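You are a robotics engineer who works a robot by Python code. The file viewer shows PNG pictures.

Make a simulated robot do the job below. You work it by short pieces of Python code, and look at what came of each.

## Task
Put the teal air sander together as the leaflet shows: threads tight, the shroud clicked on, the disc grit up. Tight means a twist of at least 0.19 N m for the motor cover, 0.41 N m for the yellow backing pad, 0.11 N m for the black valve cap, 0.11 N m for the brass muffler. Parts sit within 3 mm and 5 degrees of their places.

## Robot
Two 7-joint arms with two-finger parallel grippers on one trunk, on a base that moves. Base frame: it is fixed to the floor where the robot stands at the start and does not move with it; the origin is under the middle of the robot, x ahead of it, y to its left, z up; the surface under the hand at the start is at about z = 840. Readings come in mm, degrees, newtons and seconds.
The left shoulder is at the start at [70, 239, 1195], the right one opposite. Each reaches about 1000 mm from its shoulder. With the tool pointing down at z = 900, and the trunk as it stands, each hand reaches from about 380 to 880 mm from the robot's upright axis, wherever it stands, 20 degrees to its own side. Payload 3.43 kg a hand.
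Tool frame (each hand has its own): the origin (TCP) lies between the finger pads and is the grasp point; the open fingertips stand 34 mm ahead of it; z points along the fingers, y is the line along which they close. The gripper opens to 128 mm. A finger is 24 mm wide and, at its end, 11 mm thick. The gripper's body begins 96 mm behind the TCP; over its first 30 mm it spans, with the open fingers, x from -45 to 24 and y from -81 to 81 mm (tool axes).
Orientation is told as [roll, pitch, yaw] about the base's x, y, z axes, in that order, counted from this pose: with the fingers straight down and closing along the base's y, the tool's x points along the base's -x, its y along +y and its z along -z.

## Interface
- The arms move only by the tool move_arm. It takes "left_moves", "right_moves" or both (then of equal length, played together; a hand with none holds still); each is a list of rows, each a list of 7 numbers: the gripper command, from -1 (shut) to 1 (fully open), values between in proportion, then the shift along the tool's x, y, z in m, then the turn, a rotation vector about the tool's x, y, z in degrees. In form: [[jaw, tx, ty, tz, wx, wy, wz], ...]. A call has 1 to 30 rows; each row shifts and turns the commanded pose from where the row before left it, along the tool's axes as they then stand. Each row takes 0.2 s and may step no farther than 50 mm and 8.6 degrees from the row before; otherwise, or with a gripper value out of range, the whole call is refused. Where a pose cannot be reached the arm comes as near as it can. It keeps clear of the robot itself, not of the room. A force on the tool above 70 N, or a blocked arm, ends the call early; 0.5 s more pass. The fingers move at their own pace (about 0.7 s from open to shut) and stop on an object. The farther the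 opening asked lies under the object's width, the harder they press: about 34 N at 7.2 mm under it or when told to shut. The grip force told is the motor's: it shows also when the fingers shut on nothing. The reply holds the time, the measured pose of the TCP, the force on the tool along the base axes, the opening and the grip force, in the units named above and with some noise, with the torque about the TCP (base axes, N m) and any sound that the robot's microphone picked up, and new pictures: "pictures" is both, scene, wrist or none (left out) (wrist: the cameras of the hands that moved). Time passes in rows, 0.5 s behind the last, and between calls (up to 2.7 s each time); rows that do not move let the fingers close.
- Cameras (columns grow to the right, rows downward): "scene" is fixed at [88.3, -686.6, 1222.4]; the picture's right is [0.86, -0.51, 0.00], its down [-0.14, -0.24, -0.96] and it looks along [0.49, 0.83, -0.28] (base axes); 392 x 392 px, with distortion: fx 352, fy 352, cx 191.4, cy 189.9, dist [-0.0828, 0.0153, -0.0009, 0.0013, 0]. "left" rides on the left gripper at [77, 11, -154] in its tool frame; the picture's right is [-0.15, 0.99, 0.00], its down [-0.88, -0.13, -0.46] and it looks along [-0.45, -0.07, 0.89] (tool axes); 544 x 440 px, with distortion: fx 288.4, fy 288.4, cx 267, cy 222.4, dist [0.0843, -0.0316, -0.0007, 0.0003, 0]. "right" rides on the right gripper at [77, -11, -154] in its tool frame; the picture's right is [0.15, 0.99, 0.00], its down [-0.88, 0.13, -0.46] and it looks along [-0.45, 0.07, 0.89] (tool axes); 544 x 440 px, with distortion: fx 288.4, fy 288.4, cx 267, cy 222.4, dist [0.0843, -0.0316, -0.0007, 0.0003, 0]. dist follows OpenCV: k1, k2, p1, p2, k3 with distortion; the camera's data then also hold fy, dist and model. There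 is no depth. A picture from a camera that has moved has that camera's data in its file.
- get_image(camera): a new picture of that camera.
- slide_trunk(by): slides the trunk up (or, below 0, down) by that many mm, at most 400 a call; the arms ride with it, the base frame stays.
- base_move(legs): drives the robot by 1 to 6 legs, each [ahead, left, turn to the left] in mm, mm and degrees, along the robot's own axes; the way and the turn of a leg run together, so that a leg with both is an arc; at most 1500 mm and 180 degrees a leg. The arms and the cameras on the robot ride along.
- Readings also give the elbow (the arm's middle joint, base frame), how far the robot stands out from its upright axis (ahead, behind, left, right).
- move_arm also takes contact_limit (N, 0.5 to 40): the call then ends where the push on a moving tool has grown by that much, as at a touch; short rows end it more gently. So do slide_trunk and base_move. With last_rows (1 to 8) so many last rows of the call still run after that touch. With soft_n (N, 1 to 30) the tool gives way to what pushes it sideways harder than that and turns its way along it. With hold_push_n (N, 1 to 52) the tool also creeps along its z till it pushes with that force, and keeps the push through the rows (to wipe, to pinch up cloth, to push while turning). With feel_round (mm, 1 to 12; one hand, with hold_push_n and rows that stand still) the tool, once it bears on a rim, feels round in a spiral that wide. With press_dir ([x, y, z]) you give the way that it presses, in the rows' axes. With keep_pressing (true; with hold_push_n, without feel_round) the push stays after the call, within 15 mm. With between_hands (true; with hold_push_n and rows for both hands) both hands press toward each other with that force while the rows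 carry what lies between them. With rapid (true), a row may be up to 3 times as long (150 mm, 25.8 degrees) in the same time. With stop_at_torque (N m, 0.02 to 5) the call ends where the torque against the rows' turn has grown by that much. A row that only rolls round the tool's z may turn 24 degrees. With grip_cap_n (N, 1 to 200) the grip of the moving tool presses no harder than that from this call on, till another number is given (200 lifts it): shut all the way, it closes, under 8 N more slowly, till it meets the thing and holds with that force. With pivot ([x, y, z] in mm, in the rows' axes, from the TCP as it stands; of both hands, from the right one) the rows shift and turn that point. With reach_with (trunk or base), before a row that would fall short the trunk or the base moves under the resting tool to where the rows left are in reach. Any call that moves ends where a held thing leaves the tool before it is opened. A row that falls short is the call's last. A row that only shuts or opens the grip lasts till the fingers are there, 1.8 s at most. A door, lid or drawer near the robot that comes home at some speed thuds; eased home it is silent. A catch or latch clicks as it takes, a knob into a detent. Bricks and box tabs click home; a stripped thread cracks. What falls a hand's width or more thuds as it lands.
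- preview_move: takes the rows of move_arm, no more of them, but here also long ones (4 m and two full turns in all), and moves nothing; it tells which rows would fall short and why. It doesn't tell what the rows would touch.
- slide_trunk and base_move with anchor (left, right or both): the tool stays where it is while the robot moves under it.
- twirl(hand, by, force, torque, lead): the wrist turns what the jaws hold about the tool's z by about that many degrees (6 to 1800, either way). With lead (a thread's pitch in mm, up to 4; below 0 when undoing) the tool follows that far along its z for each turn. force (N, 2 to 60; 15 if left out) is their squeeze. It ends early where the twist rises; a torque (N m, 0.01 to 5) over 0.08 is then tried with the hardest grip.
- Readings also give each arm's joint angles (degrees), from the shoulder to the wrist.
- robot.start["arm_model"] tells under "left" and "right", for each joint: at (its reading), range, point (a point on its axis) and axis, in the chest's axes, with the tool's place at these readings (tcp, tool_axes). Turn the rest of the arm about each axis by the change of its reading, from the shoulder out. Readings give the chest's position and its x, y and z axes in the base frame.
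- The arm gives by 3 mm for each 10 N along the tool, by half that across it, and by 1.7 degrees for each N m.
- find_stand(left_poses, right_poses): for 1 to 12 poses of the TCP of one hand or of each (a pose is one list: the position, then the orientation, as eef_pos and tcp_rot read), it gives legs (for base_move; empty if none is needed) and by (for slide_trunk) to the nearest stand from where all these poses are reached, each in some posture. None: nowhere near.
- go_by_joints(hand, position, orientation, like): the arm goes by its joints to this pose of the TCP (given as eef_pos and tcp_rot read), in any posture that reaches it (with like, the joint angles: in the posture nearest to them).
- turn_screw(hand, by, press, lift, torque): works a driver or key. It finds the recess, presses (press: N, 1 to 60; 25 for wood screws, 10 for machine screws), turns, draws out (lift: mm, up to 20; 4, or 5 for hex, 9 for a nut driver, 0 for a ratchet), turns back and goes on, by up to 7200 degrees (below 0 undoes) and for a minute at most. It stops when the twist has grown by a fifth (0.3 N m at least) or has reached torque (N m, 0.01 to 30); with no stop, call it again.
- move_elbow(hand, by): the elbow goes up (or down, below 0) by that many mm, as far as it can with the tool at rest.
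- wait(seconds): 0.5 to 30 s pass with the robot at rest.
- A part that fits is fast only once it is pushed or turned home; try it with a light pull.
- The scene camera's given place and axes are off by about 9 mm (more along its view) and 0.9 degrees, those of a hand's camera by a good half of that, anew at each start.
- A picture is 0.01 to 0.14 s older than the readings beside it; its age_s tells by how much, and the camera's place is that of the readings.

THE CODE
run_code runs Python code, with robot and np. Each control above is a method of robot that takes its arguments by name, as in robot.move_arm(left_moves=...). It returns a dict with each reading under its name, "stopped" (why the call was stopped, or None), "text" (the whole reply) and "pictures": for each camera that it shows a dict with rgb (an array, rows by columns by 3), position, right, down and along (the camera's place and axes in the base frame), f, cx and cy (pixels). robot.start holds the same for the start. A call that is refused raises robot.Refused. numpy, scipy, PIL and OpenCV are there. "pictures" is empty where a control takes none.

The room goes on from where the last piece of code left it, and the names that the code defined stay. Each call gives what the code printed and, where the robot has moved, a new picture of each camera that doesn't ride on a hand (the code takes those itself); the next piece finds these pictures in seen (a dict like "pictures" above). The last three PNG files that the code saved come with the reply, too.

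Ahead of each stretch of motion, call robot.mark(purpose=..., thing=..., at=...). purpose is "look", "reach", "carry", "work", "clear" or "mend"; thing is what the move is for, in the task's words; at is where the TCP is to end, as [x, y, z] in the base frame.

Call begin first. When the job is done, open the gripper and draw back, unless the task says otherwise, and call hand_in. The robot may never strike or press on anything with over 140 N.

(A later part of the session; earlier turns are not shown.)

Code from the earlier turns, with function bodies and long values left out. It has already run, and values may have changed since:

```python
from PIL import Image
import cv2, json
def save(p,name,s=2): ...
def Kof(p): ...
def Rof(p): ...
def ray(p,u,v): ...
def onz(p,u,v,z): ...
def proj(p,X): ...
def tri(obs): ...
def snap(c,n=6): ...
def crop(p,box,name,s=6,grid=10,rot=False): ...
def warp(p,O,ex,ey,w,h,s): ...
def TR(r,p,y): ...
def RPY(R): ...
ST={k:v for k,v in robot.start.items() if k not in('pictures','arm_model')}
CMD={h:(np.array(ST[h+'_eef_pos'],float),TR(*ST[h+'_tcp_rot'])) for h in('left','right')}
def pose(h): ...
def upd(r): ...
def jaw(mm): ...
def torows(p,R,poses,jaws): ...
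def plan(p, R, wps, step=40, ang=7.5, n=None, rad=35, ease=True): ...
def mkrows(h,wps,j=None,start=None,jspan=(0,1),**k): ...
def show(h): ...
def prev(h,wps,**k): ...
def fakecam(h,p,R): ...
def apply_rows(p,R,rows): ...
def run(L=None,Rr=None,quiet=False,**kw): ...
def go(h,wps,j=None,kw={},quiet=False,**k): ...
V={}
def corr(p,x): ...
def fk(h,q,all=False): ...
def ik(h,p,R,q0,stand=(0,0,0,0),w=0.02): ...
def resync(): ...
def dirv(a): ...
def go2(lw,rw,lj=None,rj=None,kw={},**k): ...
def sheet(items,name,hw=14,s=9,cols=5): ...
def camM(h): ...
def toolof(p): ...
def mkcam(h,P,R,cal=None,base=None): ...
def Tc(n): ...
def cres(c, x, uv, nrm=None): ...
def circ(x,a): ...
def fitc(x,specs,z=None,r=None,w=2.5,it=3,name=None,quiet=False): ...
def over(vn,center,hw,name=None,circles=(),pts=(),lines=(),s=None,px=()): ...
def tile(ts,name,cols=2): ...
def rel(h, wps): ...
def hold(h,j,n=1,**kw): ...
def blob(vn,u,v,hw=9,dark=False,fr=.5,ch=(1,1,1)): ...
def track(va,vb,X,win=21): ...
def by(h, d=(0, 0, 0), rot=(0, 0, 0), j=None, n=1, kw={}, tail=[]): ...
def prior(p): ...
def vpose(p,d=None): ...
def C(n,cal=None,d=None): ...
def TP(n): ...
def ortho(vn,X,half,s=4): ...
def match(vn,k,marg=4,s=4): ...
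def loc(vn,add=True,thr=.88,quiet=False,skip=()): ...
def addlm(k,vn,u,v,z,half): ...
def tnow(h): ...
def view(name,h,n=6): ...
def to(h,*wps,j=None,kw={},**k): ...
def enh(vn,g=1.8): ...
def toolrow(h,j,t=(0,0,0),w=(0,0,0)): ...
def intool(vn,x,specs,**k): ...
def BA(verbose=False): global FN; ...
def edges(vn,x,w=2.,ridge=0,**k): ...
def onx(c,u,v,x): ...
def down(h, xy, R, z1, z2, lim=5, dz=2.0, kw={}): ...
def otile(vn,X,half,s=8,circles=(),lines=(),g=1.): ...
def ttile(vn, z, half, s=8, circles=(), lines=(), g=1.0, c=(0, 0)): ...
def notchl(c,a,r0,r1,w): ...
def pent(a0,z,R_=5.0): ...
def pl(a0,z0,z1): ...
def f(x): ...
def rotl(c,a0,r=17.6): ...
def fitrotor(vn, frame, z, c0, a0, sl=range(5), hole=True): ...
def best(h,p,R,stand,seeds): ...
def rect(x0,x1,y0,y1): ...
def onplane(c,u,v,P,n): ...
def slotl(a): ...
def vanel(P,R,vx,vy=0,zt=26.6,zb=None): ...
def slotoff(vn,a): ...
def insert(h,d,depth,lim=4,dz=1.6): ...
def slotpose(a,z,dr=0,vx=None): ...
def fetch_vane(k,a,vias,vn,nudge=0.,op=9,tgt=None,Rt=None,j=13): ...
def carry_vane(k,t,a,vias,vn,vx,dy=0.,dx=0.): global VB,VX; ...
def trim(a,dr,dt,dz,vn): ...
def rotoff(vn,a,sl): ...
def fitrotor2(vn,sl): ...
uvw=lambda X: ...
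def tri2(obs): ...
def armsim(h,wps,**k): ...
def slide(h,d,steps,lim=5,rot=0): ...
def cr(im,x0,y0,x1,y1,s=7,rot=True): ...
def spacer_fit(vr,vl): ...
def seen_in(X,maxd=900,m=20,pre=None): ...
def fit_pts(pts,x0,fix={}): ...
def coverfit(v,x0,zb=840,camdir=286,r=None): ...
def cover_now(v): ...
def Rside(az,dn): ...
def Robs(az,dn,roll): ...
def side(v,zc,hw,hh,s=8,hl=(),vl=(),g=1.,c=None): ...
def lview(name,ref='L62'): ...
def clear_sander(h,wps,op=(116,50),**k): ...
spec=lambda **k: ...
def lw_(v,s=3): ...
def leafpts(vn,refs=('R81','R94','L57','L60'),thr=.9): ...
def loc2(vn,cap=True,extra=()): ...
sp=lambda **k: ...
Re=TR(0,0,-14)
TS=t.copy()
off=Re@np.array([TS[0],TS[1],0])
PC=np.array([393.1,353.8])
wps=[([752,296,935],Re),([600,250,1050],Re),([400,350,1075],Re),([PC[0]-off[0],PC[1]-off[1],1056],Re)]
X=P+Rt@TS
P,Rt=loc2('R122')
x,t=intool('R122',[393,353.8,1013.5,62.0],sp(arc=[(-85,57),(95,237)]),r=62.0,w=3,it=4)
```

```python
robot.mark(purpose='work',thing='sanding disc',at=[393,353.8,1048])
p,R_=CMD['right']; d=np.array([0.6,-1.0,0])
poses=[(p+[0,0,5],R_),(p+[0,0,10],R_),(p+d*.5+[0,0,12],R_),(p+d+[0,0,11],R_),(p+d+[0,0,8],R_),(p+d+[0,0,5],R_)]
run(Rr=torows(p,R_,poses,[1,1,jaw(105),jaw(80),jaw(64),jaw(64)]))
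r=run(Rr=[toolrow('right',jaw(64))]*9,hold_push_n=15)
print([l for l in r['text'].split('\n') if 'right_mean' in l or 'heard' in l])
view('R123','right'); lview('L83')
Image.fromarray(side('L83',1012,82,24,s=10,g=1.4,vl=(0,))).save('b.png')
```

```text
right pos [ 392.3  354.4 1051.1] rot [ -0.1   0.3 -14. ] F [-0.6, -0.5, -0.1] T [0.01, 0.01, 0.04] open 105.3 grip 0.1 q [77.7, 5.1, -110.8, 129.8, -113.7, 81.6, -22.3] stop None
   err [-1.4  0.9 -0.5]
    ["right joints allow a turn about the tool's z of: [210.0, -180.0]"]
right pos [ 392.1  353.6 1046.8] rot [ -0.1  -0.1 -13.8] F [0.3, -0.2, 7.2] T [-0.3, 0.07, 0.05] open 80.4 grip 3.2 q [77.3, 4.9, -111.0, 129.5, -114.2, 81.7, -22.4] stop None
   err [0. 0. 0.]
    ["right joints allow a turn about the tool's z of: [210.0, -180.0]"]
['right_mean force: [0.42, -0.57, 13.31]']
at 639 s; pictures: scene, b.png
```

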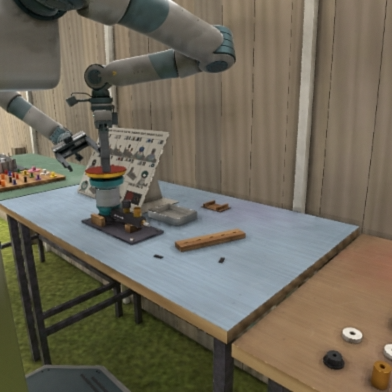

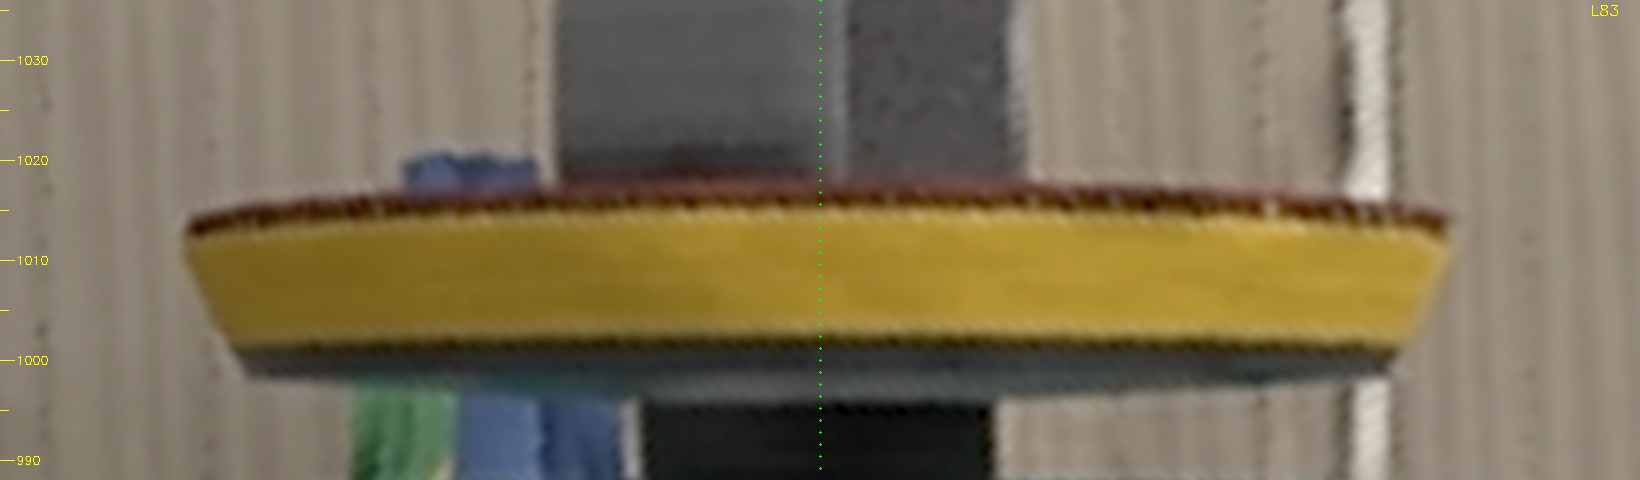

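```python
robot.mark(purpose='clear',thing='sanding disc',at=[393,353.8,1090])
p,R_=CMD['right']; j0=jaw(ST['right_opening'])
poses=[(p+[0,0,z],R_) for z in(8,25,42)]
run(Rr=torows(p,R_,poses,[j0,j0,jaw(95)]),grip_cap_n=200)
view('R124','right'); lview('L84'); P,Rt=loc2('R124')
x,t=intool('R124',[393,354.5,1013.7,62.0],sp(),z=1013.7,w=3,it=4); print(x,t)
Image.fromarray(side('L84',1012,82,24,s=10,g=1.4,vl=(0,))).save('b.png')
Image.fromarray(otile('R124',[393,353.8,1012.5],72,s=7,g=1.5,circles=[[393,353.8,1012.5,62.5]])).save('a.png')
```

```text
right pos [ 393.1  353.4 1084.9] rot [ -0.1   0.2 -13.8] F [0.6, 0.1, 0.1] T [0.0, -0.01, -0.01] open 95.2 grip 0.1 q [80.5, 4.8, -107.2, 131.9, -109.2, 83.3, -21.5] stop None
   err [ 1.  -0.2 -3.9]
    ["right joints allow a turn about the tool's z of: [200.0, -160.0]"]
R124 n 23 28 d [0.53 0.1  0.09 0.11 0.1  0.06] res [0.15 0.13] [[-0.33, 0.5], [0.69, -0.14], [0.28, -0.2], [-0.04, 0.03], [-0.65, -0.05]] pose [ 393.53  353.97 1085.22] [ -0.1    0.25 -13.76]
[ 393.04  354.01 1013.7    62.3 ] [ 0.17  0.05 71.52]
at 640 s; pictures: scene, b.png, a.png
```

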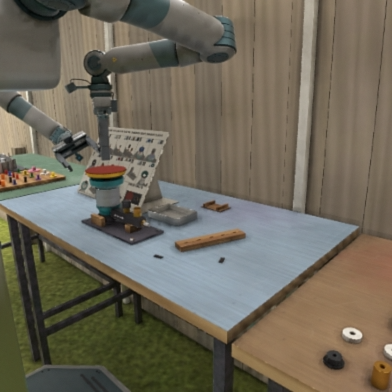

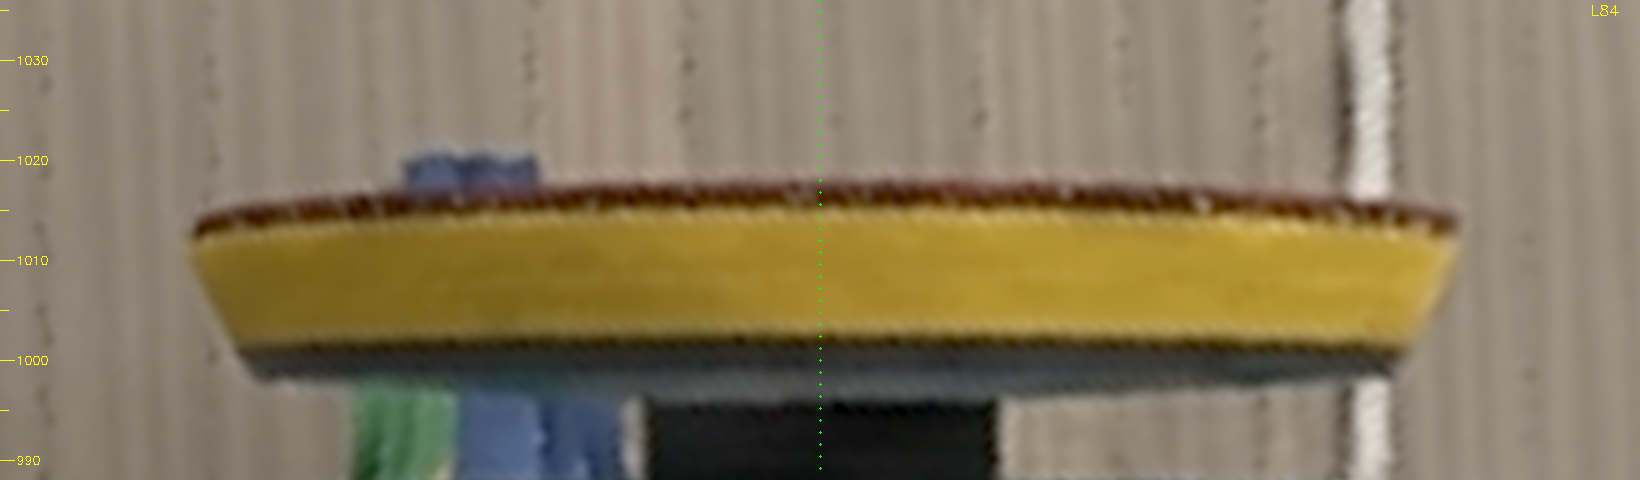

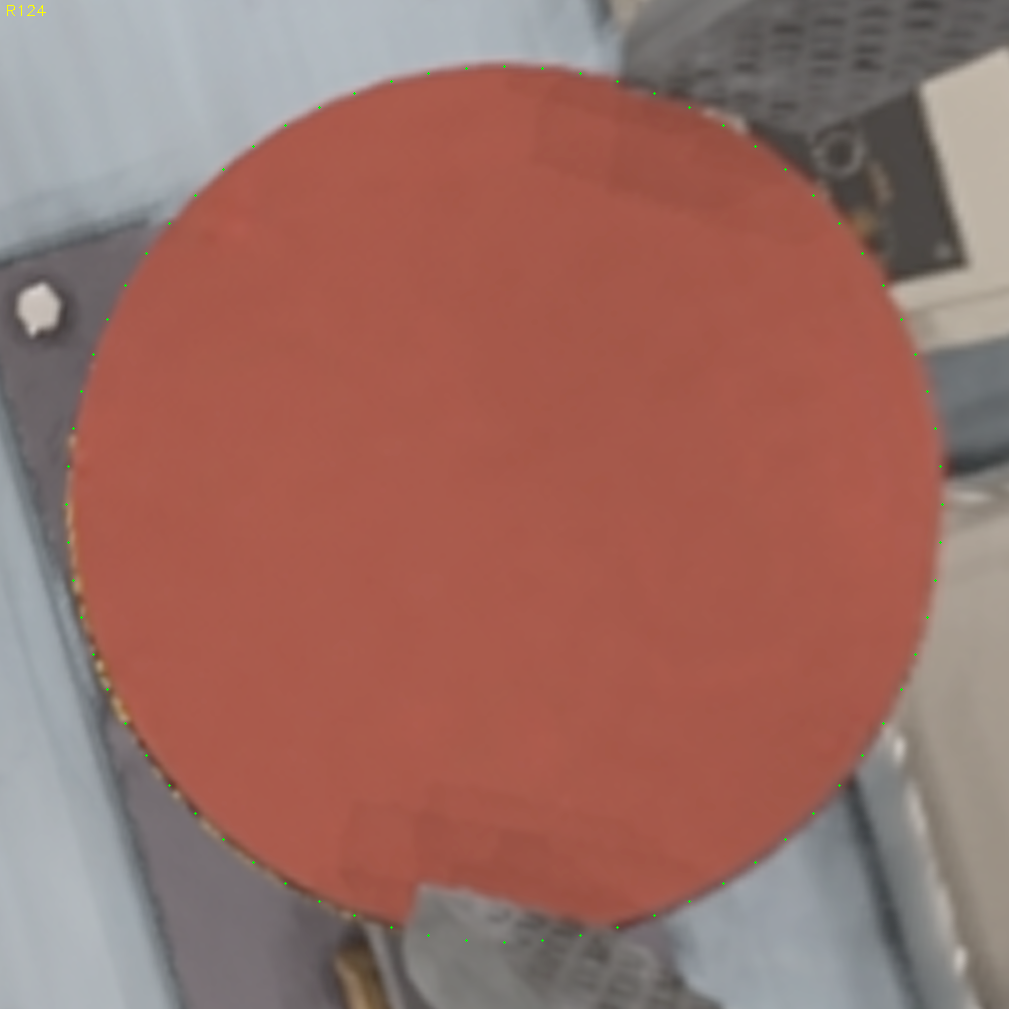

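```python
pl,Rl_=CMD['left']; pr,Rr0=CMD['right']
lw=[(pl-70*Rl_[:,2]+[0,0,20],Rl_)]; rw=[(np.array([505,225,1110.]),TR(0,0,-45))]
n=7
Lr=mkrows('left',lw,1,n=n); Rr_=mkrows('right',rw,1,n=n)
txt=robot.preview_move(left_moves=Lr,right_moves=Rr_)['text']; print(txt)
if 'every row is in reach' in txt:
    robot.mark(purpose='clear',thing='air sander',at=[505,225,1110])
    run(Lr,Rr_)
    view('R125','right'); view('L85','left')
    Image.fromarray(cv2.resize(V['R125']['rgb'],None,fx=2,fy=2,interpolation=cv2.INTER_CUBIC)).save('a.png')
    Image.fromarray(side('L85',940,110,100,s=4.5,g=1.3)).save('b.png')
    sc=robot.get_image(camera='scene')['pictures']['scene']['rgb']; s0=robot.start['pictures']['scene']['rgb']
    tile([cv2.resize(i[110:330,30:330],None,fx=3,fy=3,interpolation=cv2.INTER_CUBIC) for i in(s0,sc)],'c.png',2)
```

```text
every row is in reach
left pos [ 355.1  585.2 1067.4] rot [  65.4  -62.6 -152.9] F [-0.3, 0.4, 1.3] T [-0.01, 0.03, 0.01] open 125.6 grip 0.1 q [17.4, 72.5, -59.8, 106.3, 152.7, -60.9, -145.9] stop None
   err [-1.43 -1.23 -0.31]
right pos [ 505.6  225.2 1106.7] rot [  0.1   0.1 -45.3] F [-0.3, 0.4, -0.4] T [-0.02, 0.02, -0.01] open 127.8 grip 0.1 q [84.4, 33.4, -106.0, 137.7, -107.7, 80.7, -13.2] stop None
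   err [ 0.6  0.2 -3.3]
    ["left joints allow a turn about the tool's z of: [30.0, -320.0]", "right joints allow a turn about the tool's z of: [200.0, -170.0]"]
at 643 s; pictures: scene, a.png, b.png, c.png
```

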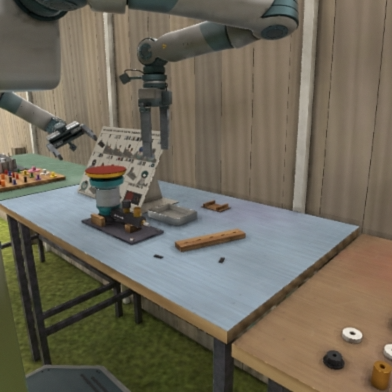

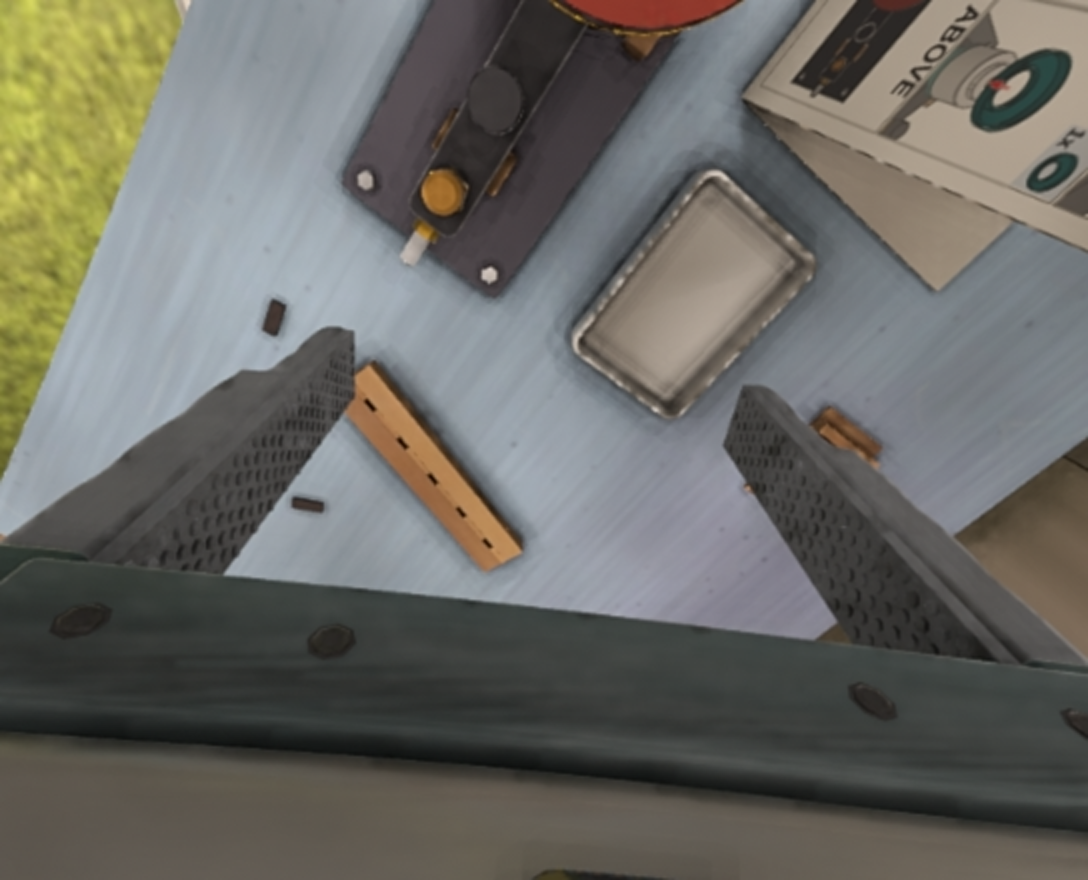

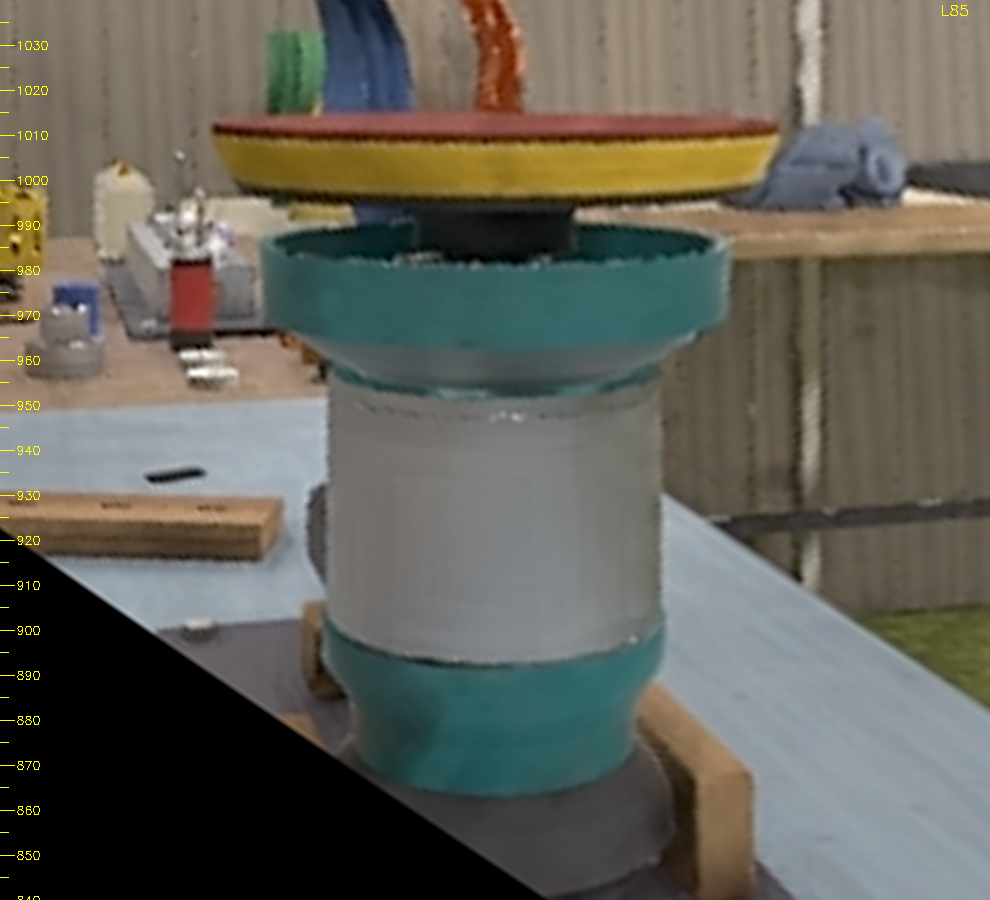

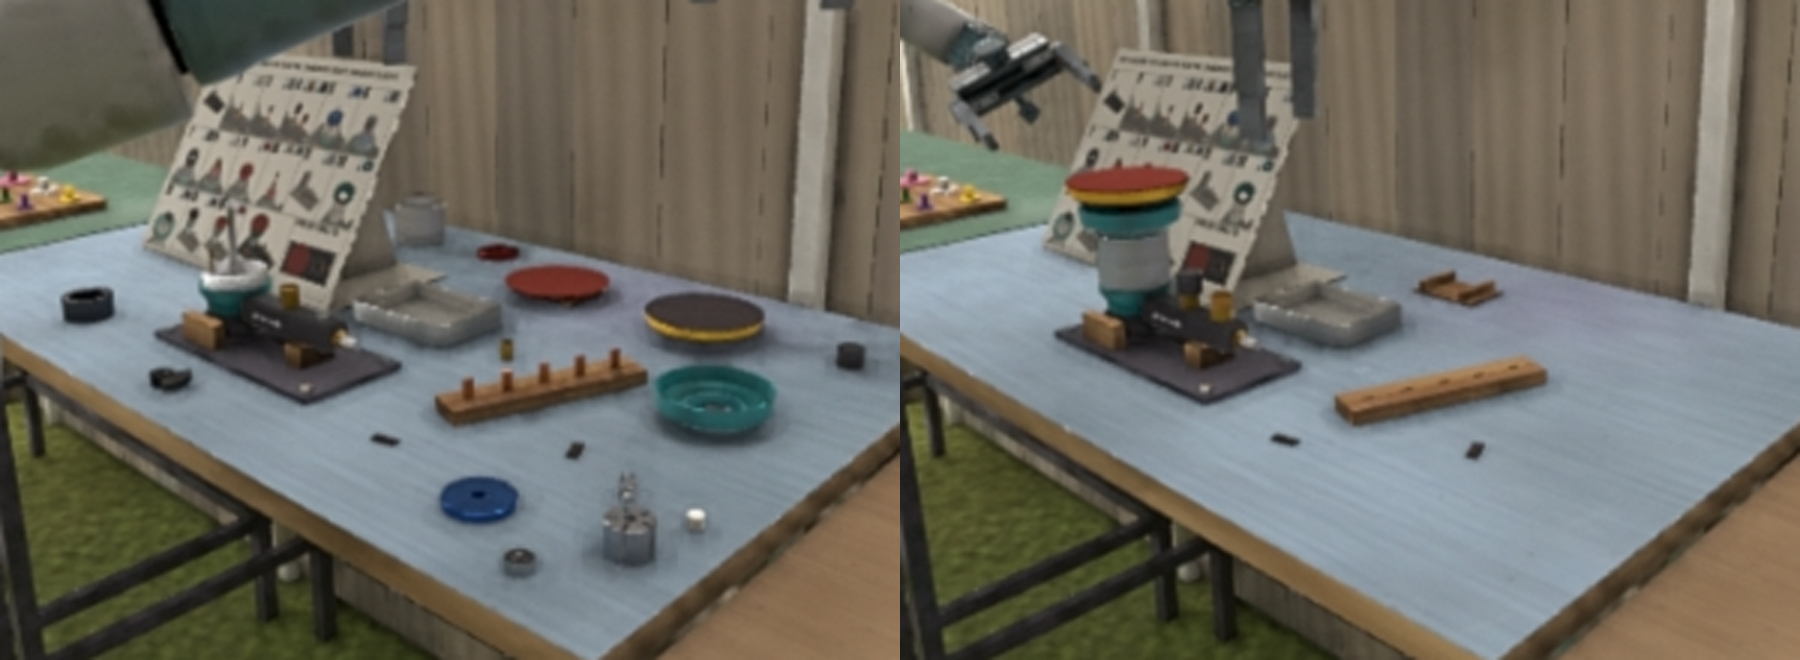

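Request:
hand_in()

```text
Handed in.
```

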